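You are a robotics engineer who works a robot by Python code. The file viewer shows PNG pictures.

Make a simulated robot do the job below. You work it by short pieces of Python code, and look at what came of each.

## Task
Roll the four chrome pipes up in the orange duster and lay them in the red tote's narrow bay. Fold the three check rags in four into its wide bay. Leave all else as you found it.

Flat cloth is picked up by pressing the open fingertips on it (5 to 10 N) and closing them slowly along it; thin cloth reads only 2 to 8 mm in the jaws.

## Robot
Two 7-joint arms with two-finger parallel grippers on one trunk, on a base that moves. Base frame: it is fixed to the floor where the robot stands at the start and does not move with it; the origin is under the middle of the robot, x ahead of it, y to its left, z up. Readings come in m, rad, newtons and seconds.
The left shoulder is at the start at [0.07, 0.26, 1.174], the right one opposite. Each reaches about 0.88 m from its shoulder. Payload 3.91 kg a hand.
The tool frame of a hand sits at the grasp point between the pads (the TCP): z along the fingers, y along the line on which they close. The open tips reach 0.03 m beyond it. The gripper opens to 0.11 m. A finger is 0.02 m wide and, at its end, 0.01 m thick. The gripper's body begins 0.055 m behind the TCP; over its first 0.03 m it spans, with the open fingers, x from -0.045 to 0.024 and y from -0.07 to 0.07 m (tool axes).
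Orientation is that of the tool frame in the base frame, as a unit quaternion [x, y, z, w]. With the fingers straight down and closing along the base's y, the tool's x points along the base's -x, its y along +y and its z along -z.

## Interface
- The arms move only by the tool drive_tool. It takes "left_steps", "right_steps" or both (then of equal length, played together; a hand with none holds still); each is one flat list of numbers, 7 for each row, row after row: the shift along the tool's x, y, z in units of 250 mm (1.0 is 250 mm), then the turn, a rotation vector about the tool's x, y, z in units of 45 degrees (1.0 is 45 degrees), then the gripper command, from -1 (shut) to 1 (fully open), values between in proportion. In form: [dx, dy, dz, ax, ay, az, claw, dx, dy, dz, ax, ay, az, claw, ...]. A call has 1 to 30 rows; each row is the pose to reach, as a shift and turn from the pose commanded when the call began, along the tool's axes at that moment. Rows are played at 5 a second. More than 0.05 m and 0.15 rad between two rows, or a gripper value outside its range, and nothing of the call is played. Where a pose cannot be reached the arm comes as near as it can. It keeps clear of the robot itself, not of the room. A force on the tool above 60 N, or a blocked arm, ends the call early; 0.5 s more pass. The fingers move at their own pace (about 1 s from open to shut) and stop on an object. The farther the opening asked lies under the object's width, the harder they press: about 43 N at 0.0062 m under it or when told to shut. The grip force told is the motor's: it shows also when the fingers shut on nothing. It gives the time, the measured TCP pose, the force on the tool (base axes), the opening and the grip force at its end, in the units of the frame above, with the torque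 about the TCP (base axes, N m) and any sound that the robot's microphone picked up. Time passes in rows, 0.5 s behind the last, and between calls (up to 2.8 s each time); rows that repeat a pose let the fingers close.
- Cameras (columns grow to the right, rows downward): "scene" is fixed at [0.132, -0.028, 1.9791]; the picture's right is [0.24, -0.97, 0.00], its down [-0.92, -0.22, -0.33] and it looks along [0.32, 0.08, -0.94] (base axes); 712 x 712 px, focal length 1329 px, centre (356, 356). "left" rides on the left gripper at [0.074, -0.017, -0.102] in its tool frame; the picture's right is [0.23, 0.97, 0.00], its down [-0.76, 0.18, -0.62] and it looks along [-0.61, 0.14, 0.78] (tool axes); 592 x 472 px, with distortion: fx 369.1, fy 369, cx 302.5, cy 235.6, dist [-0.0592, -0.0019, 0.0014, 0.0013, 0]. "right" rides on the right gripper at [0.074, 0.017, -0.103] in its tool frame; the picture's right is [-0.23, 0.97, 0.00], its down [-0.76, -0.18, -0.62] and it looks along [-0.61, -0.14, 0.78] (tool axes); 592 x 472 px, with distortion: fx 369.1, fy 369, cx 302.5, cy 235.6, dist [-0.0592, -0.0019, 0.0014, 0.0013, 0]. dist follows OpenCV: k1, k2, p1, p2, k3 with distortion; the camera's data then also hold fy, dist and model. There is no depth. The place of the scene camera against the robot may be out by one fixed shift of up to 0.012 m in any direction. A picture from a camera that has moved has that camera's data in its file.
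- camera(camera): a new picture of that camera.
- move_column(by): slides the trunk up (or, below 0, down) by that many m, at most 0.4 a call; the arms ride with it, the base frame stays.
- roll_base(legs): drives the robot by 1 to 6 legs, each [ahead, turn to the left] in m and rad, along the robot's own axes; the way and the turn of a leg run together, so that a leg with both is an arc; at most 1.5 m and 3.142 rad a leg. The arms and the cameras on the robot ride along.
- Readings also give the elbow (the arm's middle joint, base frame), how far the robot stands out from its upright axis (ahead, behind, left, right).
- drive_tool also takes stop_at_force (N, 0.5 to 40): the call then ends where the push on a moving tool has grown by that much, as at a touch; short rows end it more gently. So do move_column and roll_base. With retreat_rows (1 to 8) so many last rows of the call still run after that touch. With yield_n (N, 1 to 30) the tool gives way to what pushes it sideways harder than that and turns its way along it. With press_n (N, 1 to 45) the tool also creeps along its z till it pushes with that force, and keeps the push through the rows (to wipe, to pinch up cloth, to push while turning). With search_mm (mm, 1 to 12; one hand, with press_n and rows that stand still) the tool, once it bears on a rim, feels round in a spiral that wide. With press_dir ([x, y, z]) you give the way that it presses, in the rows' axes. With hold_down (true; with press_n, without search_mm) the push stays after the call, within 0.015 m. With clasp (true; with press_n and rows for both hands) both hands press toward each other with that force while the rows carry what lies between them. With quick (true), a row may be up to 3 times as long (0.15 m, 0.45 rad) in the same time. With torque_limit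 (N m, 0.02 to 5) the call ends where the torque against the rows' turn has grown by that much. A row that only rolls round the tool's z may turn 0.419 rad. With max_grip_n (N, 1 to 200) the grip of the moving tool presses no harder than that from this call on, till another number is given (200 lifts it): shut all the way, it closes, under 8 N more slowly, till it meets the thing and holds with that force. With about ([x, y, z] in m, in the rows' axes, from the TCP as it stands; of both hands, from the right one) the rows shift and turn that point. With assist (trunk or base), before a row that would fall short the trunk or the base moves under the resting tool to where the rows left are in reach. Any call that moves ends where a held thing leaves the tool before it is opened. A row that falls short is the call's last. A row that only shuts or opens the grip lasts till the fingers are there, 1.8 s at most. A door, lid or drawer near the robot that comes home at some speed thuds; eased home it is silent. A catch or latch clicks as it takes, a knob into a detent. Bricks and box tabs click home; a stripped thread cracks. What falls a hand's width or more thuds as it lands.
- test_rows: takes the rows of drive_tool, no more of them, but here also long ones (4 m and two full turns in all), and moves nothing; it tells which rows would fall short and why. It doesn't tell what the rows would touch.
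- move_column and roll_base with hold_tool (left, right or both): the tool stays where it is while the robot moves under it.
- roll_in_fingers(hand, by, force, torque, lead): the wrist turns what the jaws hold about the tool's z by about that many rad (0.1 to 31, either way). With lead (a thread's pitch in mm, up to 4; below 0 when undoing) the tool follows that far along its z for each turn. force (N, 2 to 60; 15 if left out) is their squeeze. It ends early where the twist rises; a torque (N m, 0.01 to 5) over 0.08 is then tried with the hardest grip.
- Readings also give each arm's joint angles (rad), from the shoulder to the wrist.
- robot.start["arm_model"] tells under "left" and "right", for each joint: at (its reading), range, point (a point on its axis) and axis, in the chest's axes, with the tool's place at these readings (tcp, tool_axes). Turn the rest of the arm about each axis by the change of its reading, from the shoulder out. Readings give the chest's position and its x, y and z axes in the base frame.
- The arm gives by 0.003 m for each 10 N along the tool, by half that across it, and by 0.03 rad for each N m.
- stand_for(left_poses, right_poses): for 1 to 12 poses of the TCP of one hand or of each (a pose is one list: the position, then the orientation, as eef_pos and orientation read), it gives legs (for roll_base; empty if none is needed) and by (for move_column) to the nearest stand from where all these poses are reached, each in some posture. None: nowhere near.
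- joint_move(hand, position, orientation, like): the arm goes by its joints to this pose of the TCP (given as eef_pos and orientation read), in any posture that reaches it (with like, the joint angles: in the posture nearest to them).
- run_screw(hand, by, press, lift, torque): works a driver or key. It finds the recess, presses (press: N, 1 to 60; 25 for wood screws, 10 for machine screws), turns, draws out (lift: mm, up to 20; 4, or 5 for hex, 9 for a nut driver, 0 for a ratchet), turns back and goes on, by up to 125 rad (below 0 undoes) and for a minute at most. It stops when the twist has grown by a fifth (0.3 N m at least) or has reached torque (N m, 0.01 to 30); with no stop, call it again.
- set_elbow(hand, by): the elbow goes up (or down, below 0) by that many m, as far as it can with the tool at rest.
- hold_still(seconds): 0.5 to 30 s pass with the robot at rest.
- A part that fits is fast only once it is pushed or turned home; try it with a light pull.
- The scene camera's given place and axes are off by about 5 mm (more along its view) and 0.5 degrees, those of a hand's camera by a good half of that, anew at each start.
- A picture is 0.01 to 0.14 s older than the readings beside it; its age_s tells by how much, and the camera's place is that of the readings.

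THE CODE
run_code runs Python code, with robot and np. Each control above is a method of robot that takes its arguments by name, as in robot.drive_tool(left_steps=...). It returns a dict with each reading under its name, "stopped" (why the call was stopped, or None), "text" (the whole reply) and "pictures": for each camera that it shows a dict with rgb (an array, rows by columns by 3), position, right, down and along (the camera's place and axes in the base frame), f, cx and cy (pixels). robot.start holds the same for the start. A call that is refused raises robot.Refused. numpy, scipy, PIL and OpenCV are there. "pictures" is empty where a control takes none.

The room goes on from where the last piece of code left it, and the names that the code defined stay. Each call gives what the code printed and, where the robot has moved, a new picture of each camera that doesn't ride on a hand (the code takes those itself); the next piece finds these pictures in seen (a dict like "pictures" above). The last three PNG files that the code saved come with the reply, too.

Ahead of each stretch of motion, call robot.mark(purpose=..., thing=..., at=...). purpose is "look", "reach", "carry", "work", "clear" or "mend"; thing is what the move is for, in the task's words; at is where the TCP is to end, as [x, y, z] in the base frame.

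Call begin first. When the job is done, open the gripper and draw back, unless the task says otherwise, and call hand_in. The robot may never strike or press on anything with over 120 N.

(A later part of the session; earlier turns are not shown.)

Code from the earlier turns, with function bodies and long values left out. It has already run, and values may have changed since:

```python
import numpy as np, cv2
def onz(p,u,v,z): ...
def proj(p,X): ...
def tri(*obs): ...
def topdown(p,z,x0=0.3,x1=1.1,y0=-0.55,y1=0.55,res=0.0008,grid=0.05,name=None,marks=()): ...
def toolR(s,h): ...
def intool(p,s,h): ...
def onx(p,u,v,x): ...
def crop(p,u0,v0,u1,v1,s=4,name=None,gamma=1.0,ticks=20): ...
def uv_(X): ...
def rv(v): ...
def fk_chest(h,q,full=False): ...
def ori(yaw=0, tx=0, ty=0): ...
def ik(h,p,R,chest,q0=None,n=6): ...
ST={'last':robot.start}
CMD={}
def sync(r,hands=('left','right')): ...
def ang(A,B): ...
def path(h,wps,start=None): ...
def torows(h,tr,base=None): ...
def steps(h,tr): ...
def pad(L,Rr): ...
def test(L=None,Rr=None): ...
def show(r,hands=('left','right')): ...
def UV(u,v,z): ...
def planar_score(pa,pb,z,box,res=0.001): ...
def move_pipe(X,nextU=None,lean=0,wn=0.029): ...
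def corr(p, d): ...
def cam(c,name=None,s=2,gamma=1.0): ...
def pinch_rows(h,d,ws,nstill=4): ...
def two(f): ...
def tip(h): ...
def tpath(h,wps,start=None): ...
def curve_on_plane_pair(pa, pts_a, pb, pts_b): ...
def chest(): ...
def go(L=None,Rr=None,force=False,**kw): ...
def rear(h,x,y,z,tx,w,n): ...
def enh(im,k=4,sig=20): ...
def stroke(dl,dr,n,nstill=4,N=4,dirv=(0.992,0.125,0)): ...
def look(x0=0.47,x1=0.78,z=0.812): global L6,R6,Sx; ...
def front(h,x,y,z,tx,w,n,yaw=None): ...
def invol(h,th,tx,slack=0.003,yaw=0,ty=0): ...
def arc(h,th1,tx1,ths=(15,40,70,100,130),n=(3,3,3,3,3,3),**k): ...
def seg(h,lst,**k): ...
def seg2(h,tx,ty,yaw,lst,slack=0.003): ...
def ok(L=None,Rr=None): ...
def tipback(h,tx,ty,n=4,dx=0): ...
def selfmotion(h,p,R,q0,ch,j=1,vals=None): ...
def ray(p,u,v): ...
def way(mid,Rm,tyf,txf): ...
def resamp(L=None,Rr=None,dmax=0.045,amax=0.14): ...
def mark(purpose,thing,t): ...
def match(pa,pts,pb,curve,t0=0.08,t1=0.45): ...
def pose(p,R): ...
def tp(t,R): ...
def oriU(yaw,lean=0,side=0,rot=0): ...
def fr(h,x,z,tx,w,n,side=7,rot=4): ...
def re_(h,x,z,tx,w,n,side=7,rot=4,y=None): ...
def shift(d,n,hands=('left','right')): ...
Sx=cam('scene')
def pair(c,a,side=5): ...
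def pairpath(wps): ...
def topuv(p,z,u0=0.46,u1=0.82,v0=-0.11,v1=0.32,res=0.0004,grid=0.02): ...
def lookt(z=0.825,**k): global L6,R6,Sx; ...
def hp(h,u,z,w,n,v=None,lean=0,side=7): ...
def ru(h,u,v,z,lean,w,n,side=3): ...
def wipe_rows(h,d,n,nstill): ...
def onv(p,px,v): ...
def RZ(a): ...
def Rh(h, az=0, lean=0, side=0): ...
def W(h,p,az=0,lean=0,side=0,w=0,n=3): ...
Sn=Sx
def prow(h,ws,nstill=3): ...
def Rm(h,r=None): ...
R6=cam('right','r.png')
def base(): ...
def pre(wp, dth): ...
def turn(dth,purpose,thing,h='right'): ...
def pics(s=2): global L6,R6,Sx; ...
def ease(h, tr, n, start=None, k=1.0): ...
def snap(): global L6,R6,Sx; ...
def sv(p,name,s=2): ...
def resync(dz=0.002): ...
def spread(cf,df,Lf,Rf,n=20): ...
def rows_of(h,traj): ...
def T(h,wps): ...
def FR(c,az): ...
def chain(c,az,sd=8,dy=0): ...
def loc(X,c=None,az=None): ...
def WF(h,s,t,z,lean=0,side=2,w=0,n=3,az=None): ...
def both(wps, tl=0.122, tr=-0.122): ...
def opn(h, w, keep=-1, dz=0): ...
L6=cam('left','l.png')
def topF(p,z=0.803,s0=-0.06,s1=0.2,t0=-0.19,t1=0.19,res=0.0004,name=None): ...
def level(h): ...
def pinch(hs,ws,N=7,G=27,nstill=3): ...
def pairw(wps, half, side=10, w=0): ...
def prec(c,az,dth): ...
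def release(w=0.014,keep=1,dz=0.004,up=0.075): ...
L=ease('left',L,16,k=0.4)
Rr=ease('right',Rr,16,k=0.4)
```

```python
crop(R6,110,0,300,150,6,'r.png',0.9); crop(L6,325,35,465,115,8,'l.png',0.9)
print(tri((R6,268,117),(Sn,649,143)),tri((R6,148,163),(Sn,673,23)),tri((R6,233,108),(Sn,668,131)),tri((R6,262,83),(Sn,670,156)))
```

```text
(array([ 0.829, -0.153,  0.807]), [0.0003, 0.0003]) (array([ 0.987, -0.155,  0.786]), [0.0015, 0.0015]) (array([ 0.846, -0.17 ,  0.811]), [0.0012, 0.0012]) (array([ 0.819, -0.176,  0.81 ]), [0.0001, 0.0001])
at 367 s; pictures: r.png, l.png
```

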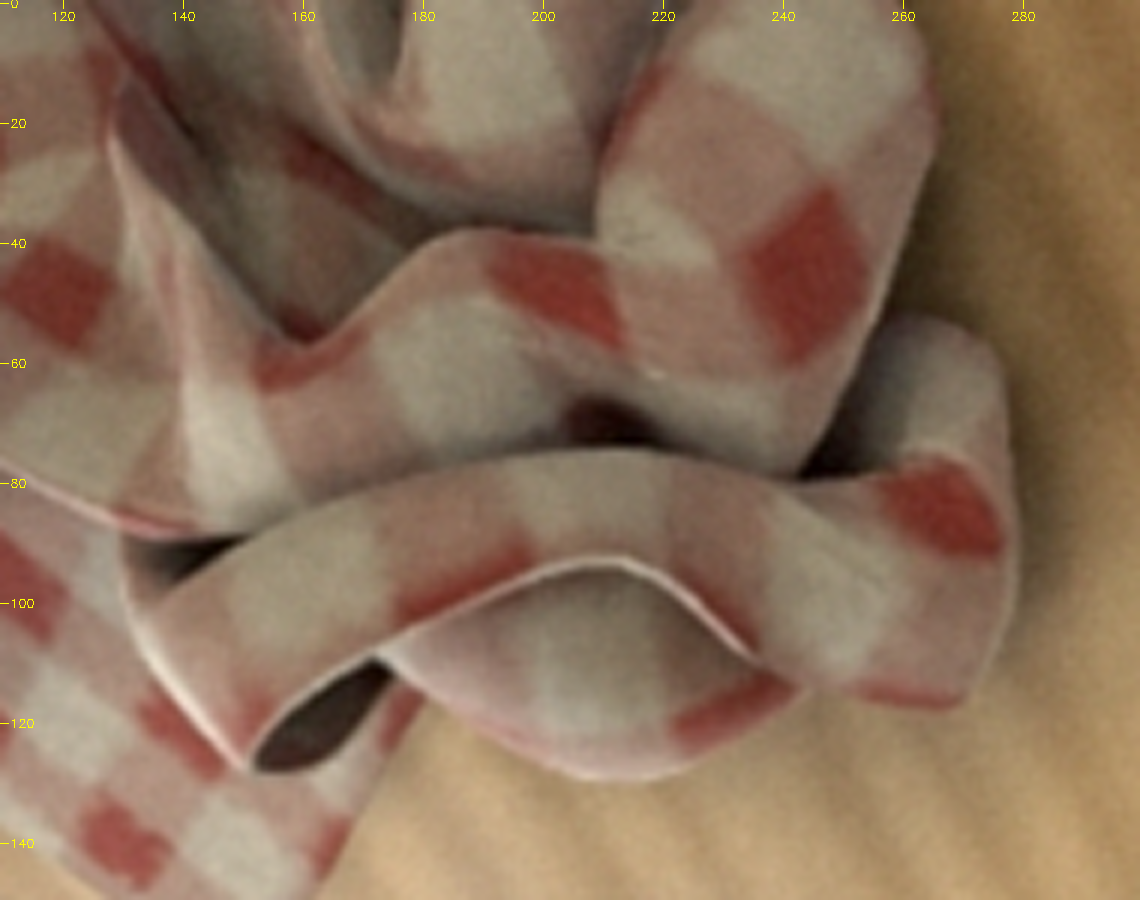

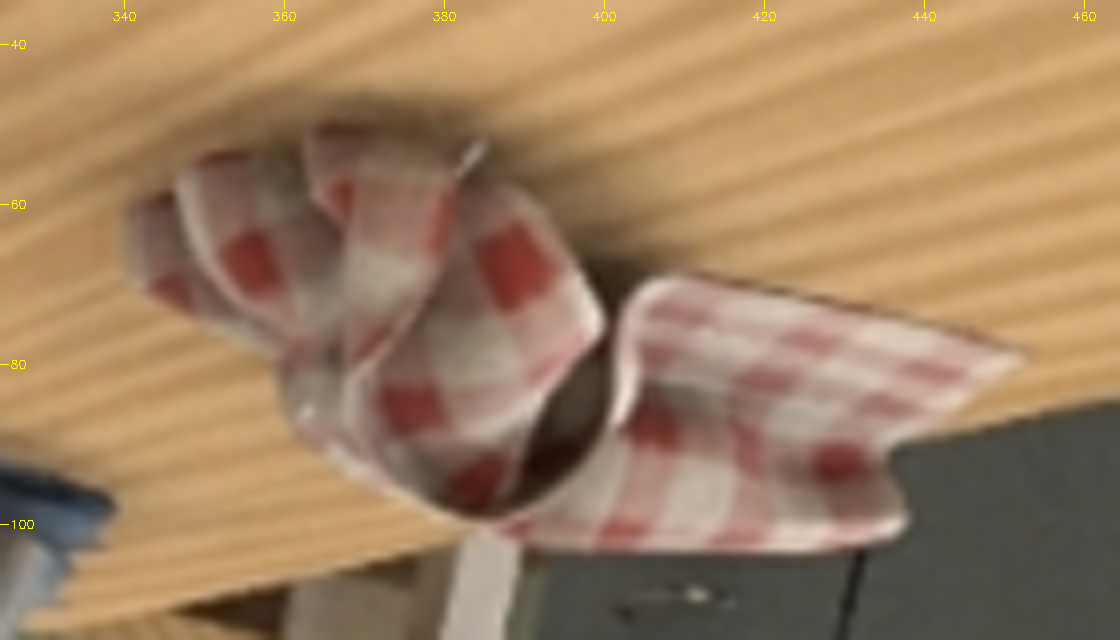

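```python
K=onz(R6,148,163.5,0.801); print(K,onz(Sn,672.5,23,0.801),onz(L6,453,79,0.801))
a1=onz(R6,179,115,0.801); a2=onz(R6,85,112,0.801)
for a in (a1,a2): print(a,np.linalg.norm(a-K),np.degrees(np.arctan2(*(a-K)[[1,0]])))
print([onz(Sn,*p,0.801) for p in [(686,90),(711,17)]])
print(chest())
print(ik('right',CMD['right'][0],CMD['right'][1],chest()))
```

```text
[ 0.968 -0.157  0.801] [ 0.977 -0.154  0.801] [ 0.975 -0.157  0.801]
[ 0.903 -0.181  0.801] 0.06931836555661171 -159.77653827420195
[ 0.993 -0.22   0.801] 0.06792814828354879 -68.61785946643639
[array([ 0.902, -0.18 ,  0.801]), array([ 0.994, -0.192,  0.801])]
(array([ 0.121, -0.006,  1.221]), np.float64(0.41971689609332213))
(np.float64(2.725594793716454e-05), array([ 1.679,  0.868, -1.816,  1.925, -1.446, -0.3  ,  1.738]))
at 367 s; pictures: none, as the robot has not moved
```

```python
K=np.array([0.970,-0.157,0.801]); eh=RZ(200.5)@[1,0,0]; es=RZ(291)@[1,0,0]
Pr=K+0.0125*eh+0.026*es
for sd in (-16,-20,-25):
    Rr=tpath('right',[W('right',[0.86,-0.165,0.915],45,8,-8,0.04,8),W('right',[Pr[0]-0.012,Pr[1]-0.004,0.875],110.5,0,sd,0.04,9),W('right',[Pr[0],Pr[1],0.84],110.5,0,sd,0.04,2),W('right',[Pr[0],Pr[1],0.806],110.5,0,sd,0.04,2)])
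    print(sd,ok(None,Rr),steps('right',Rr),ik('right',Rr[-1][0],Rr[-1][1],chest()))
```

```text
-16 (True, 'every row is in reach') (np.float64(0.0203), np.float64(0.169)) (np.float64(4.212631924695118e-05), array([ 1.522,  0.58 , -2.342,  0.727, -0.665,  0.406, -1.042]))
-20 (True, 'every row is in reach') (np.float64(0.0203), np.float64(0.169)) (np.float64(3.856688580279487e-05), array([ 1.435,  0.681, -1.954,  0.784, -0.812,  0.152, -1.264]))
-25 (True, 'every row is in reach') (np.float64(0.0203), np.float64(0.171)) (np.float64(5.776894683853764e-05), array([ 1.367,  0.774, -1.775,  0.921, -0.783, -0.019, -1.316]))
at 367 s; pictures: scene
```

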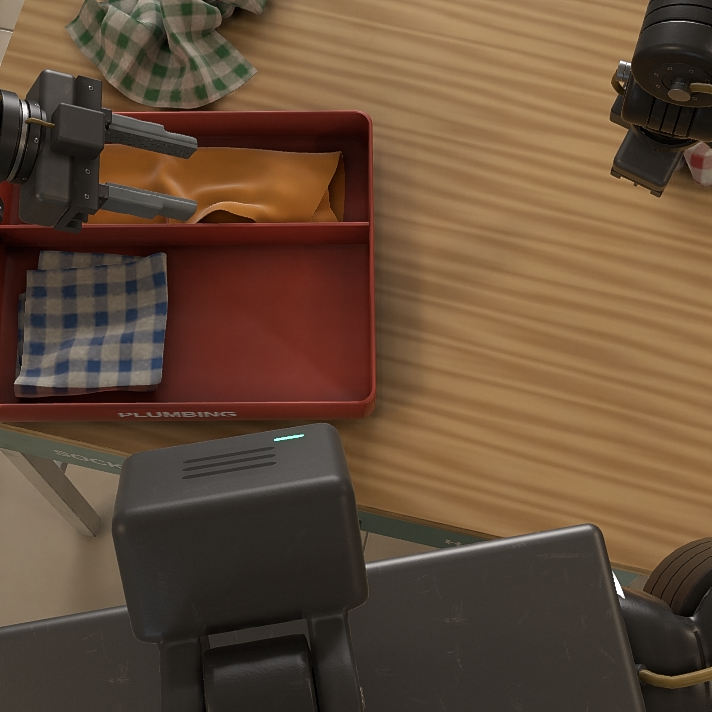

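```python
sd=-16
Rr=tpath('right',[W('right',[0.86,-0.165,0.915],45,8,-8,0.04,8),W('right',[Pr[0]-0.012,Pr[1]-0.004,0.885],106,0,sd,0.04,9),W('right',[Pr[0],Pr[1],0.835],110.5,0,sd,0.04,3)])
_,Rr=resamp(None,Rr)
mark('reach','red check rag',Rr)
r=go(None,Rr)
snap(); sv(R6,'r.png')
```

```text
t 372.1 stopped: None | ["right joints allow a turn about the tool's z of: [6.283, -2.094]"]
  right [ 0.96  -0.189  0.861] err [ 0.    -0.001 -0.003] 0.006 F [-0.4, 0.3, 0.1] w 0.0403 0.0 q [1.56, 0.621, -2.211, 0.763, -0.799, 0.342, -1.14]
at 372 s; pictures: scene, r.png
```

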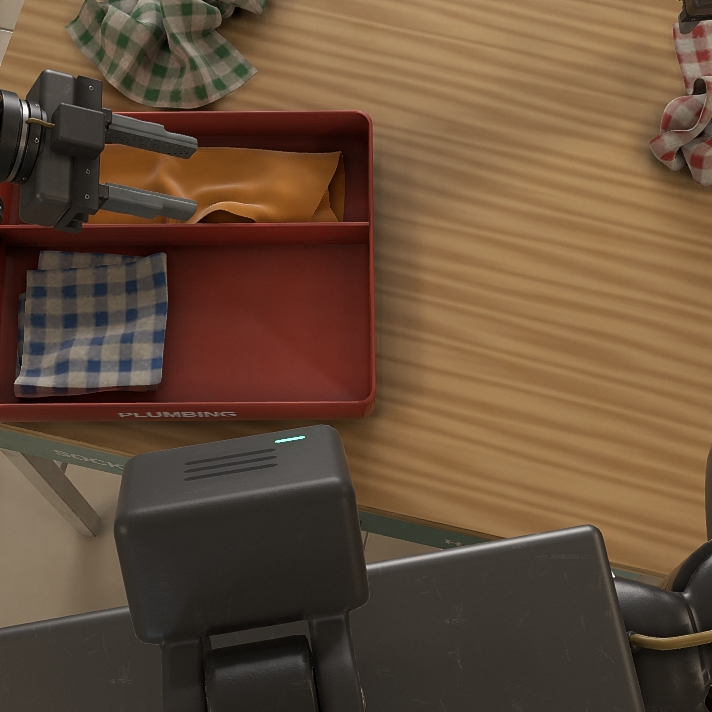

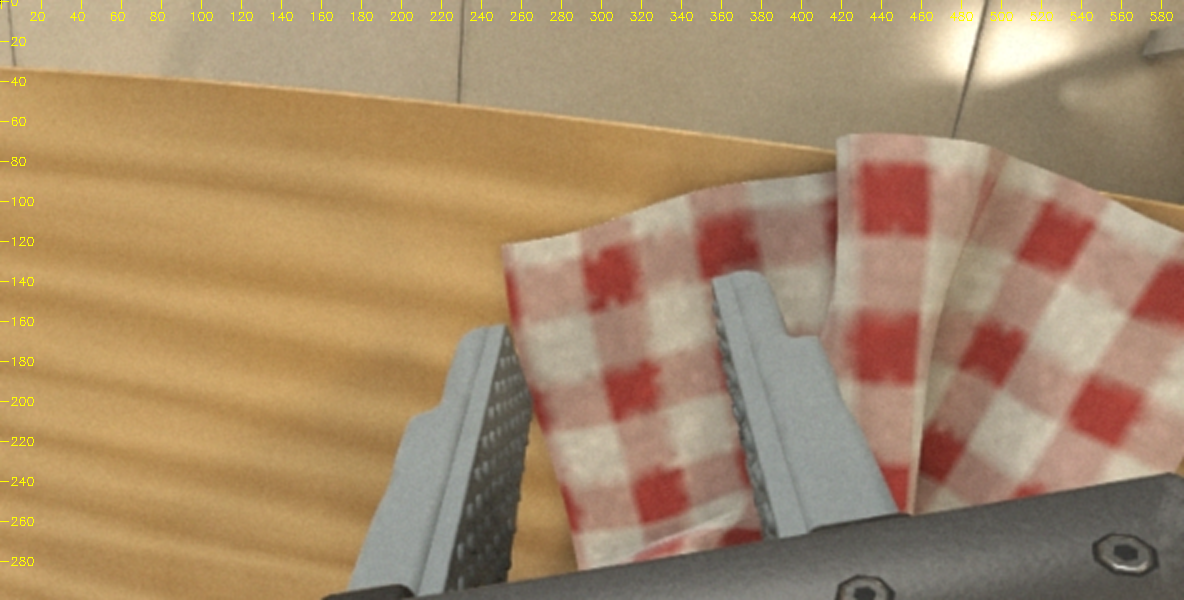

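```python
K=onz(R6,250.5,121,0.801); a1=onz(R6,287,270,0.801); a2=onz(R6,400,87,0.801)
print(K,a1,a2,[np.degrees(np.arctan2(*(a-K)[[1,0]])) for a in (a1,a2)],Rm('right')[2,1])
print(onz(R6,416,150,0.801),onz(R6,416,150,0.835))
```

```text
[ 0.984 -0.156  0.801] [ 0.908 -0.183  0.801] [ 1.008 -0.222  0.801] [np.float64(-160.75206963918913), np.float64(-69.61116100593084)] -0.0026743392353348536
[ 0.982 -0.236  0.801] [ 0.986 -0.227  0.835]
at 372 s; pictures: none, as the robot has not moved
```

```python
K=np.array([0.983,-0.156,0.801]); eh=RZ(199.5)@[1,0,0]; es=RZ(290)@[1,0,0]
Pr=K+0.012*eh+0.026*es; sd=-19
Rr=tpath('right',[W('right',[Pr[0]-0.002,Pr[1],0.82],110,0,sd,0.039,2),W('right',[Pr[0],Pr[1],0.8075],110,0,sd,0.039,2)])
print(ok(None,Rr))
mark('reach','red check rag',Rr)
r=go(None,Rr); print(Rm('right')[2,1])
def pinch1(h,ws,N=7,G=27,nstill=3):
    R=level(h); p=tp(tip(h),R); w=CMD[h][2]
    tr=[(p,R,w)]*nstill+[(p,R,x) for x in ws]
    pd=[float(x) for x in CMD[h][1].T@[0,0,-1]]
    r=go(tr if h=='left' else None,tr if h=='right' else None,press_n=N,max_grip_n=G,press_dir=pd); sync(r,(h,)); CMD[h][2]=0.0
    return r
robot.mark(purpose='work',thing='red check rag',at=[float(x) for x in CMD['right'][0]])
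r=pinch1('right',(0.033,0.026,0.019,0.012,0,0)); print(Rm('right')[2,1])
snap(); sv(R6,'r.png')
```

```text
(True, 'every row is in reach')
t 373.7 stopped: None | ["right joints allow a turn about the tool's z of: [5.236, -2.094]"]
  right [ 0.972 -0.189  0.834] err [ 0.    -0.001 -0.002] 0.004 F [-0.2, 0.2, 1.0] w 0.0364 0.0 q [1.48, 0.599, -2.194, 0.681, -0.709, 0.33, -1.136]
-0.000558291428125475
t 382.2 stopped: None | ["right joints allow a turn about the tool's z of: [5.236, -2.094]"]
  right [ 0.972 -0.189  0.833] err [ 0.    -0.001 -0.003] 0.002 F [-0.8, -0.6, 7.2] w 0.0025 26.8 q [1.473, 0.59, -2.197, 0.658, -0.709, 0.344, -1.145]
0.001696376595604225
at 382 s; pictures: scene, r.png
```

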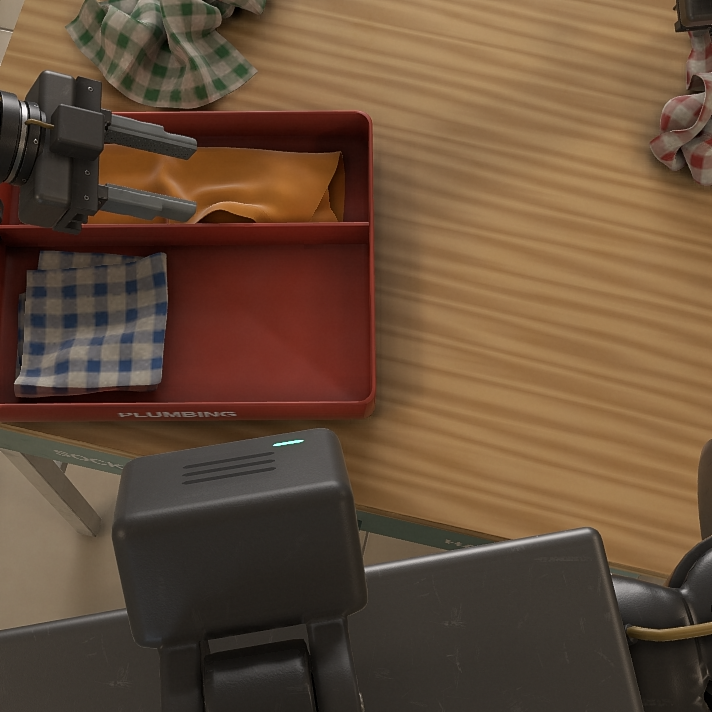

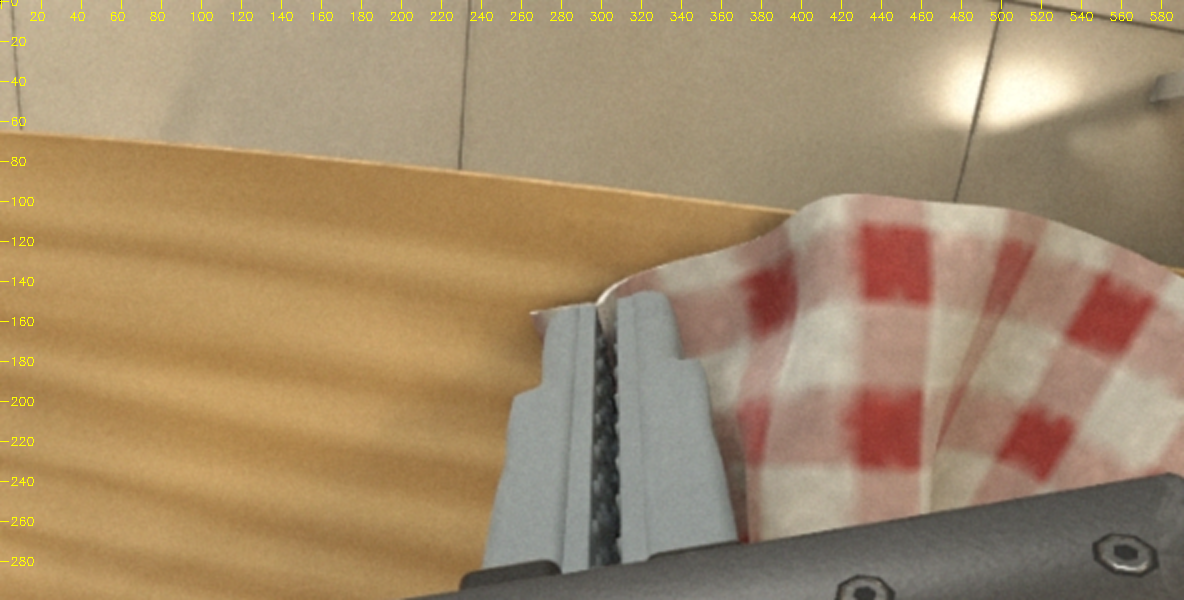

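```python
dth=-0.36
Rr=tpath('right',[W('right',[0.965,-0.19,0.87],110,0,-20,0,2),W('right',[0.90,-0.19,1.0],110,-3,-20,0,4),W('right',[0.80,-0.10,1.15],110,-6,-18,0,5),pre(W('right',[0.675,-0.15,1.21],92,-10,-14,0,5),dth)])
L=tpath('left',[pre(W('left',[0.59,0.0,1.035],30,0,78,0.045,16),dth)])
L=ease('left',L,20,k=0.7); Rr=ease('right',Rr,20,k=0.7)
print(ok(L,Rr),steps('left',L),steps('right',Rr))
```

```text
(True, 'every row is in reach') (np.float64(0.0071), np.float64(0.067)) (np.float64(0.0532), np.float64(0.022))
at 382 s; pictures: scene
```

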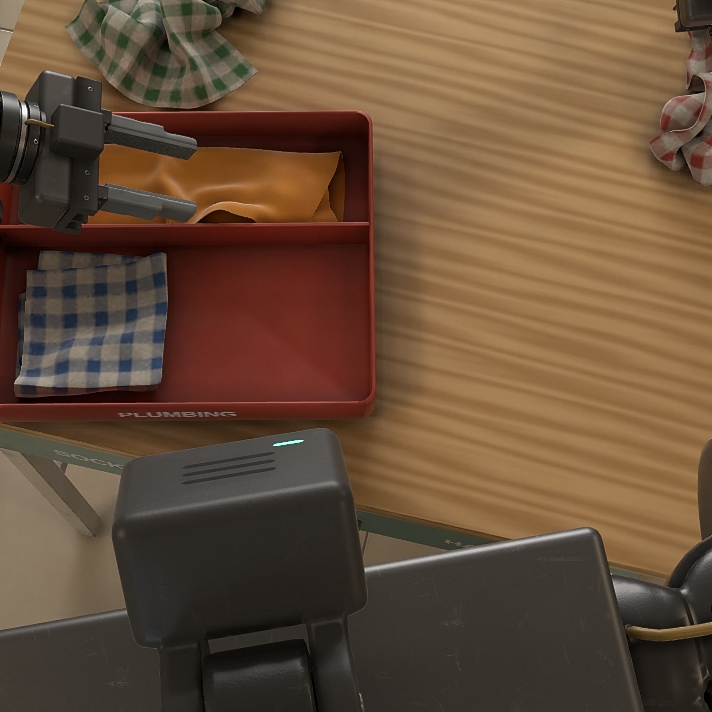

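```python
Rr=tpath('right',[W('right',[0.965,-0.19,0.87],110,0,-20,0,2),W('right',[0.90,-0.20,1.0],107,-3,-20,0,4),W('right',[0.79,-0.18,1.15],100,-6,-18,0,5),W('right',[0.675,-0.15,1.21],92,-10,-14,0,4)])
L=tpath('left',[pre(W('left',[0.59,0.0,1.035],30,0,78,0.045,15),dth)])
L=ease('left',L,21,k=0.7); Rr=ease('right',Rr,21,k=0.7)
print(ok(L,Rr),steps('left',L),steps('right',Rr))
mark('carry','red check rag',Rr)
r=go(L,Rr)
def turn_hold(dth,hold,purpose,thing,h):
    robot.mark(purpose=purpose,thing=thing,at=[float(x) for x in CMD[h][0]])
    r=robot.roll_base(legs=[[0,dth]],hold_tool=hold); ST['last']=r; resync(); show(r); print(base()); return r
r=turn_hold(dth,'right','carry','red check rag','right')
snap(); sv(L6,'l.png'); sv(R6,'r.png')
```

```text
(True, 'every row is in reach') (np.float64(0.0069), np.float64(0.064)) (np.float64(0.0429), np.float64(0.04))
t 386.9 stopped: None | ["left joints allow a turn about the tool's z of: [4.189, -1.745]", "right joints allow a turn about the tool's z of: [2.967, -2.967]"]
  left [0.535 0.182 1.039] err [ 0.001 -0.001 -0.002] 0.007 F [-0.6, 0.1, -0.7] w 0.0445 0.0 q [1.173, 0.7, -1.623, 2.293, 0.026, -0.529, 1.192]
  right [ 0.667 -0.146  1.235] err [-0.    -0.    -0.003] 0.005 F [-0.5, 0.1, -0.3] w 0.0025 26.4 q [2.726, 0.595, -2.311, 2.073, -1.393, 0.555, -0.061]
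t 391.0 stopped: None | []
  left [0.576 0.028 1.039] err [ 0.     0.    -0.002] 0.0 F [-0.2, -0.1, -1.0] w 0.0445 0.0 q [1.176, 0.698, -1.628, 2.292, 0.035, -0.527, 1.194]
  right [ 0.669 -0.141  1.235] err [ 0.     0.    -0.002] 0.0 F [-0.7, 0.4, -0.5] w 0.0025 26.4 q [2.508, 0.187, -2.173, 1.688, -1.257, 0.599, -0.255]
[ 0.122 -0.009  0.065]
at 393 s; pictures: scene, l.png, r.png
```

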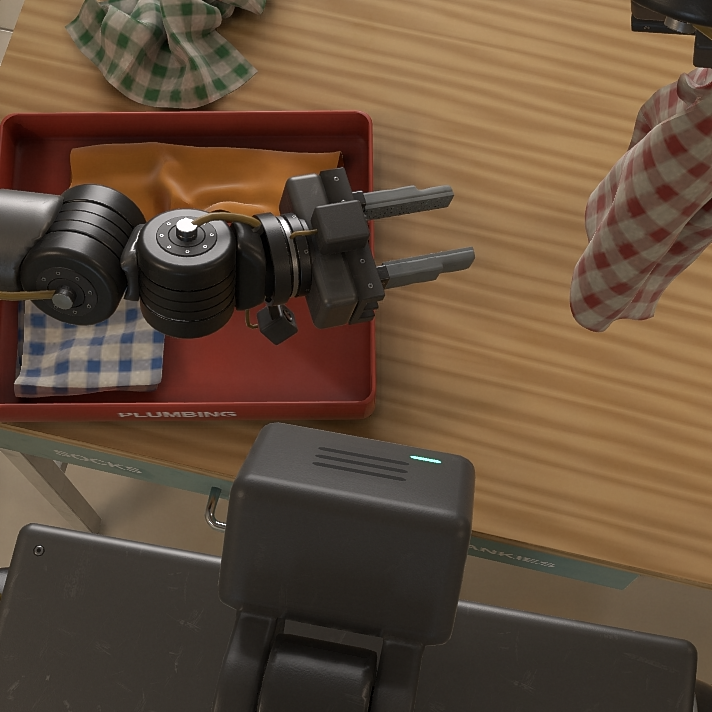

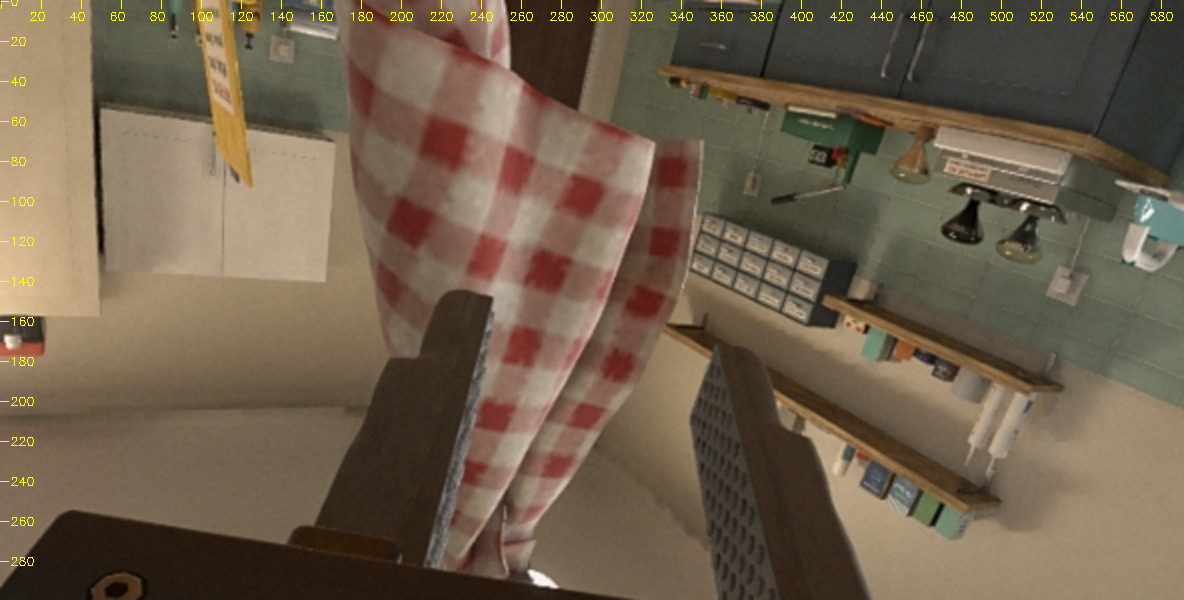

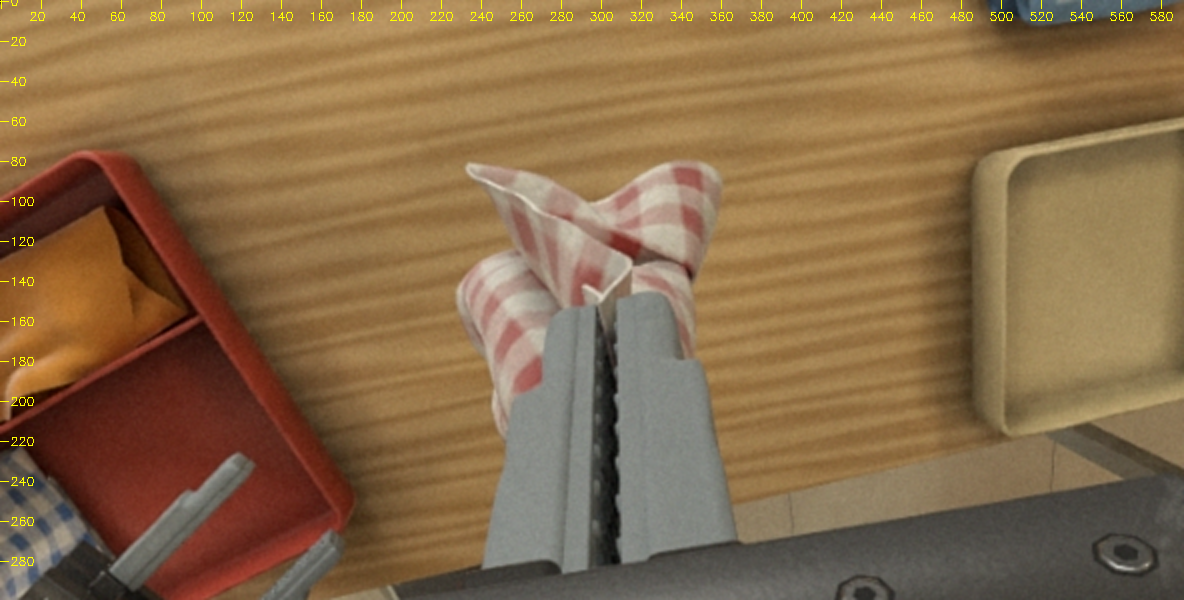

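```python
crop(L6,160,0,370,300,4,'l.png',0.8); crop(R6,210,60,380,230,6,'r.png',0.9); crop(Sx,550,50,712,350,4,'b.png',0.7)
print(tri((L6,351,70),(R6,233,81)),tri((L6,327,72),(R6,228,142)),tip('right'))
```

```text
(array([ 0.714, -0.119,  0.989]), [0.0076, 0.0076]) (array([ 0.667, -0.098,  0.993]), [0.0012, 0.0012]) [ 0.676 -0.146  1.208]
at 393 s; pictures: l.png, r.png, b.png
```

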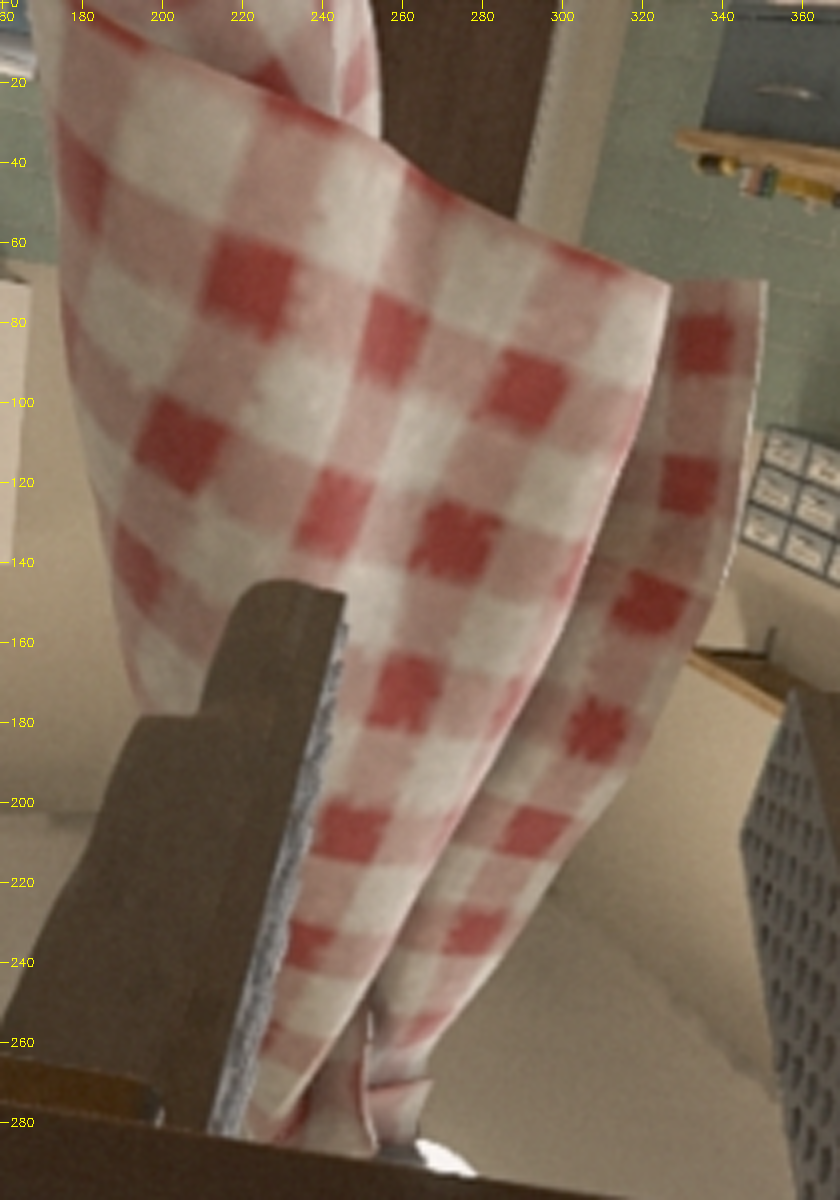

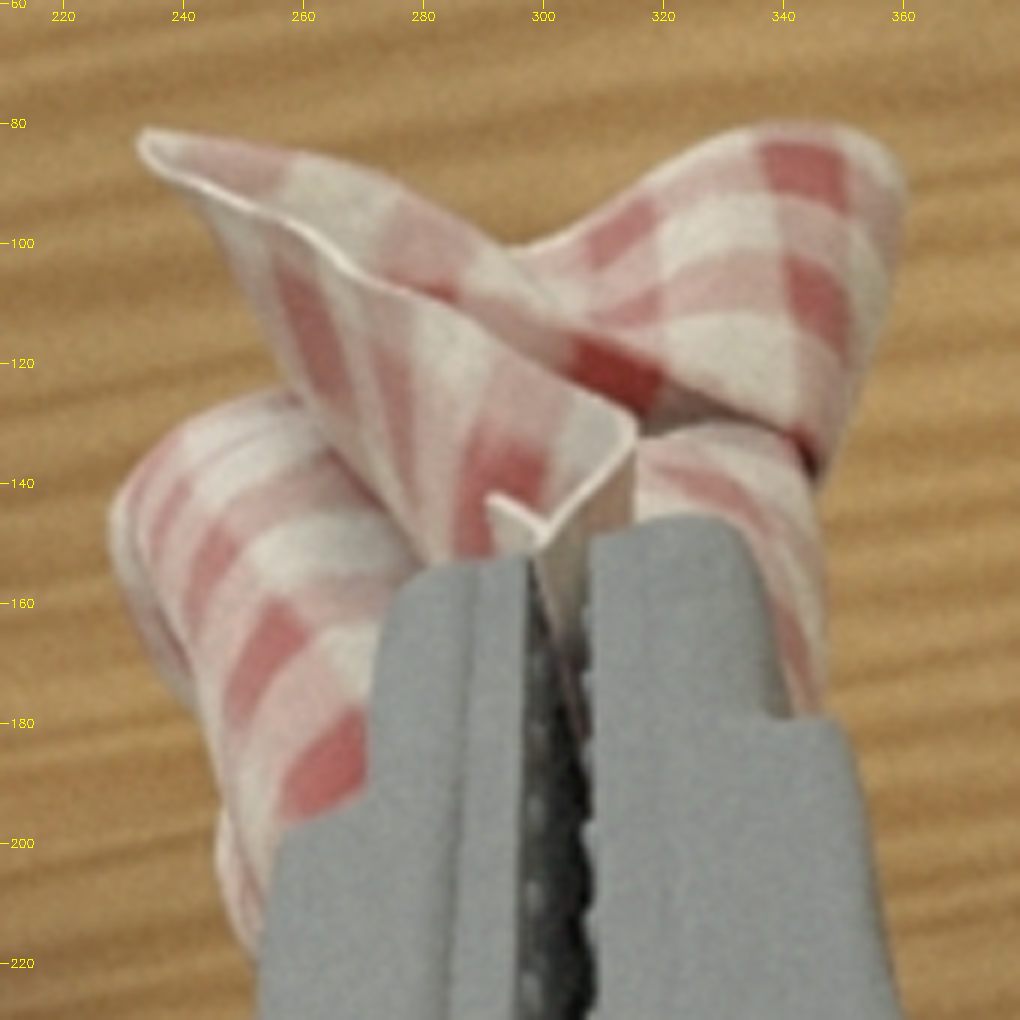

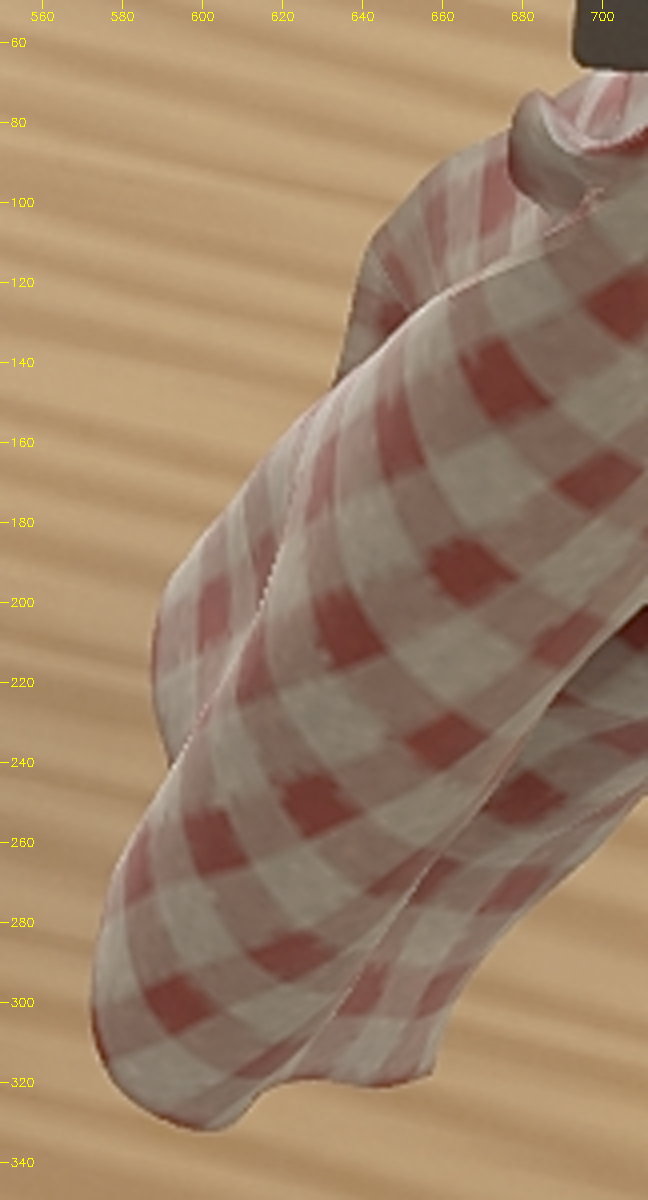

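```python
tR=tip('right'); D=np.array([0.714,-0.119,0.989]); spin=25
tgt=np.array([0.65,-0.146,1.208]); D2=tgt+RZ(spin)@(D-tR); fa=-108+spin
Rl=Rh('left',fa+90,0,80); f=Rl[:,2]
Rt=RZ(spin)@CMD['right'][1]
Rr=ease('right',tpath('right',[(tgt,Rt,0,8)]),10)
L=ease('left',tpath('left',[W('left',D2-0.055*f+[0,0,0.014],fa+90,0,80,0.04,8)]),10)
print(D2,ok(L,Rr),steps('left',L),steps('right',Rr))
mark('reach','red check rag',L)
r=go(L,Rr)
snap(); crop(L6,130,0,430,300,3,'l.png',0.8); crop(R6,200,50,400,240,5,'r.png',0.9); crop(Sx,520,50,712,350,3,'b.png',0.7)
```

```text
[ 0.673 -0.105  0.989] (True, 'every row is in reach') (np.float64(0.0222), np.float64(0.088)) (np.float64(0.0061), np.float64(0.094))
t 395.7 stopped: None | ["left joints allow a turn about the tool's z of: [4.538, -1.92]", "right joints allow a turn about the tool's z of: [3.491, -2.618]"]
  left [ 0.662 -0.023  1.016] err [-0.    -0.    -0.002] 0.004 F [-0.6, 0.3, -0.8] w 0.0414 0.0 q [1.269, 0.49, -1.623, 1.695, -0.106, 0.257, 1.22]
  right [ 0.641 -0.145  1.235] err [ 0.     0.    -0.002] 0.001 F [-0.3, -0.1, 0.0] w 0.0025 26.1 q [2.555, 0.318, -2.115, 1.883, -1.155, 0.527, -0.534]
at 397 s; pictures: scene, l.png, r.png, b.png
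```

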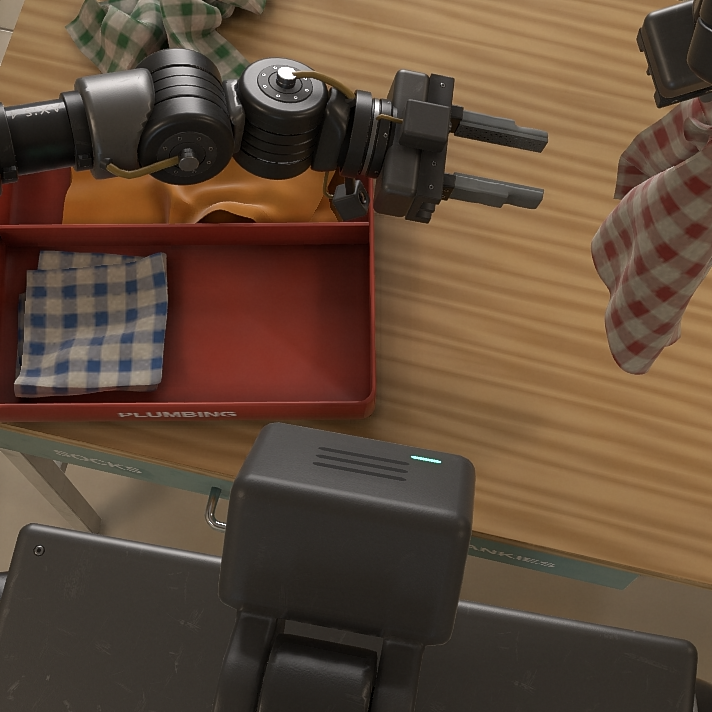

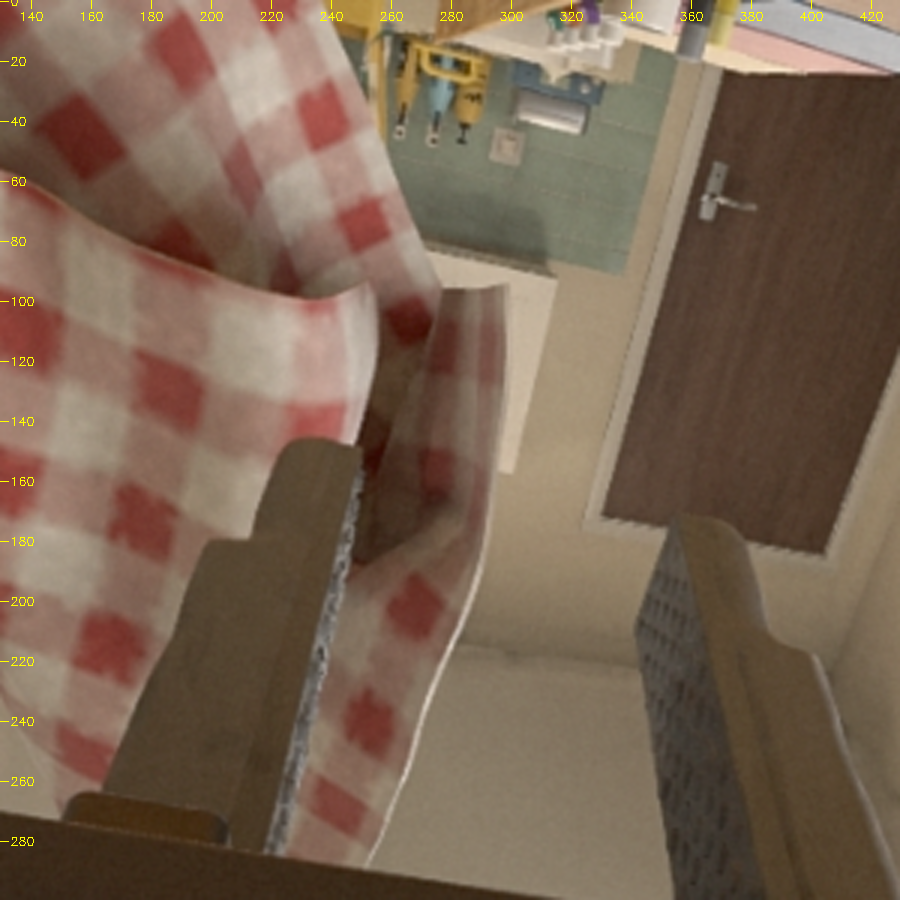

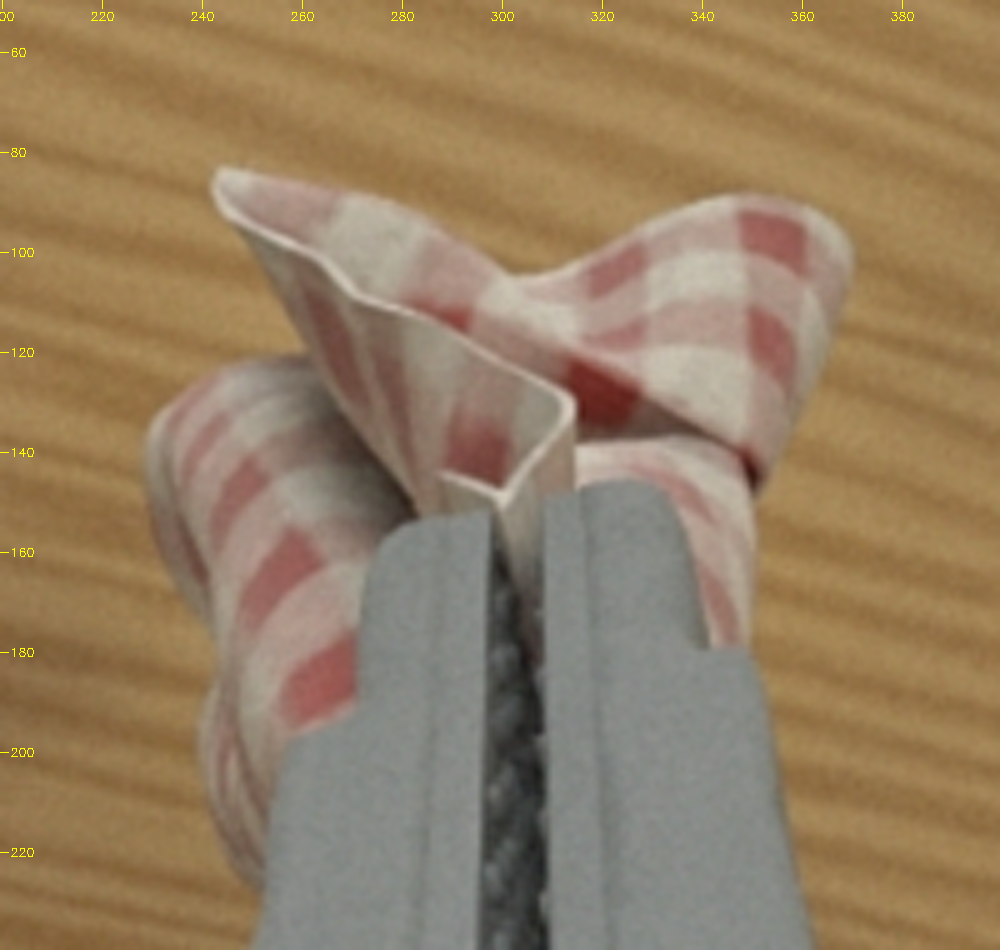

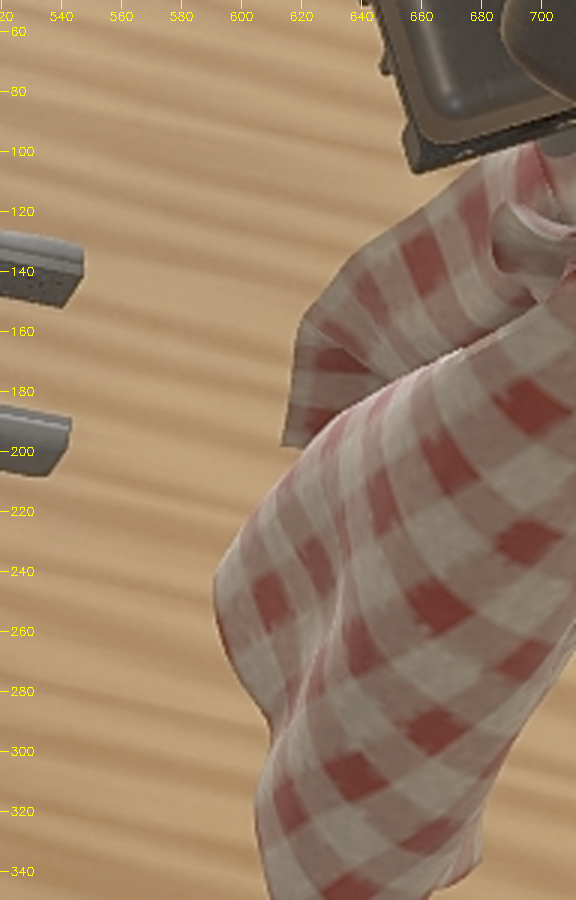

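```python
print(tri((L6,298,94),(Sx,613,198.5)),tri((L6,298,94),(R6,243,84),(Sx,613,198.5)))
print(tri((L6,293,183),(Sx,620,156)), tri((L6,277,96),(R6,280,93)),tri((L6,252,94),(R6,235,128)),tip('left'))
```

```text
(array([ 0.664, -0.117,  0.984]), [0.0049, 0.0049]) (array([ 0.669, -0.113,  0.983]), [0.0034, 0.0095, 0.0096])
(array([ 0.674, -0.112,  1.034]), [0.0026, 0.0026]) (array([ 0.669, -0.143,  0.994]), [0.0081, 0.0081]) (array([ 0.64 , -0.108,  0.991]), [0.0037, 0.0037]) [ 0.666 -0.052  1.012]
at 397 s; pictures: none, as the robot has not moved
```

```python
D=np.array([0.671,-0.114,0.984])
Rl=Rh('left',2,0,84); f=Rl[:,2]; fh=np.array([f[0],f[1],0]); fh/=np.linalg.norm(fh)
g=D+0.022*fh+[0,0,0.013]
L=tpath('left',[W('left',g-0.035*f,2,0,84,0.034,2),W('left',g,2,0,84,0.032,3),W('left',g,2,0,84,0,1),W('left',g,2,0,84,0,1)])
print(ok(L,None))
mark('reach','red check rag',L)
r=go(L,None,max_grip_n=27)
snap(); crop(L6,130,0,430,300,3,'l.png',0.8); crop(R6,130,30,400,240,4,'r.png',0.9); crop(Sx,520,50,712,350,3,'b.png',0.7)
```

```text
(True, 'every row is in reach')
t 399.7 stopped: None | ["left joints allow a turn about the tool's z of: [4.712, -2.618]"]
  left [ 0.671 -0.106  0.998] err [-0.     0.001 -0.002] 0.001 F [-0.9, 0.4, -0.7] w 0.002 42.8 q [1.22, 0.26, -1.634, 1.449, -0.051, 0.375, 1.183]
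at 400 s; pictures: scene, l.png, r.png, b.png
```

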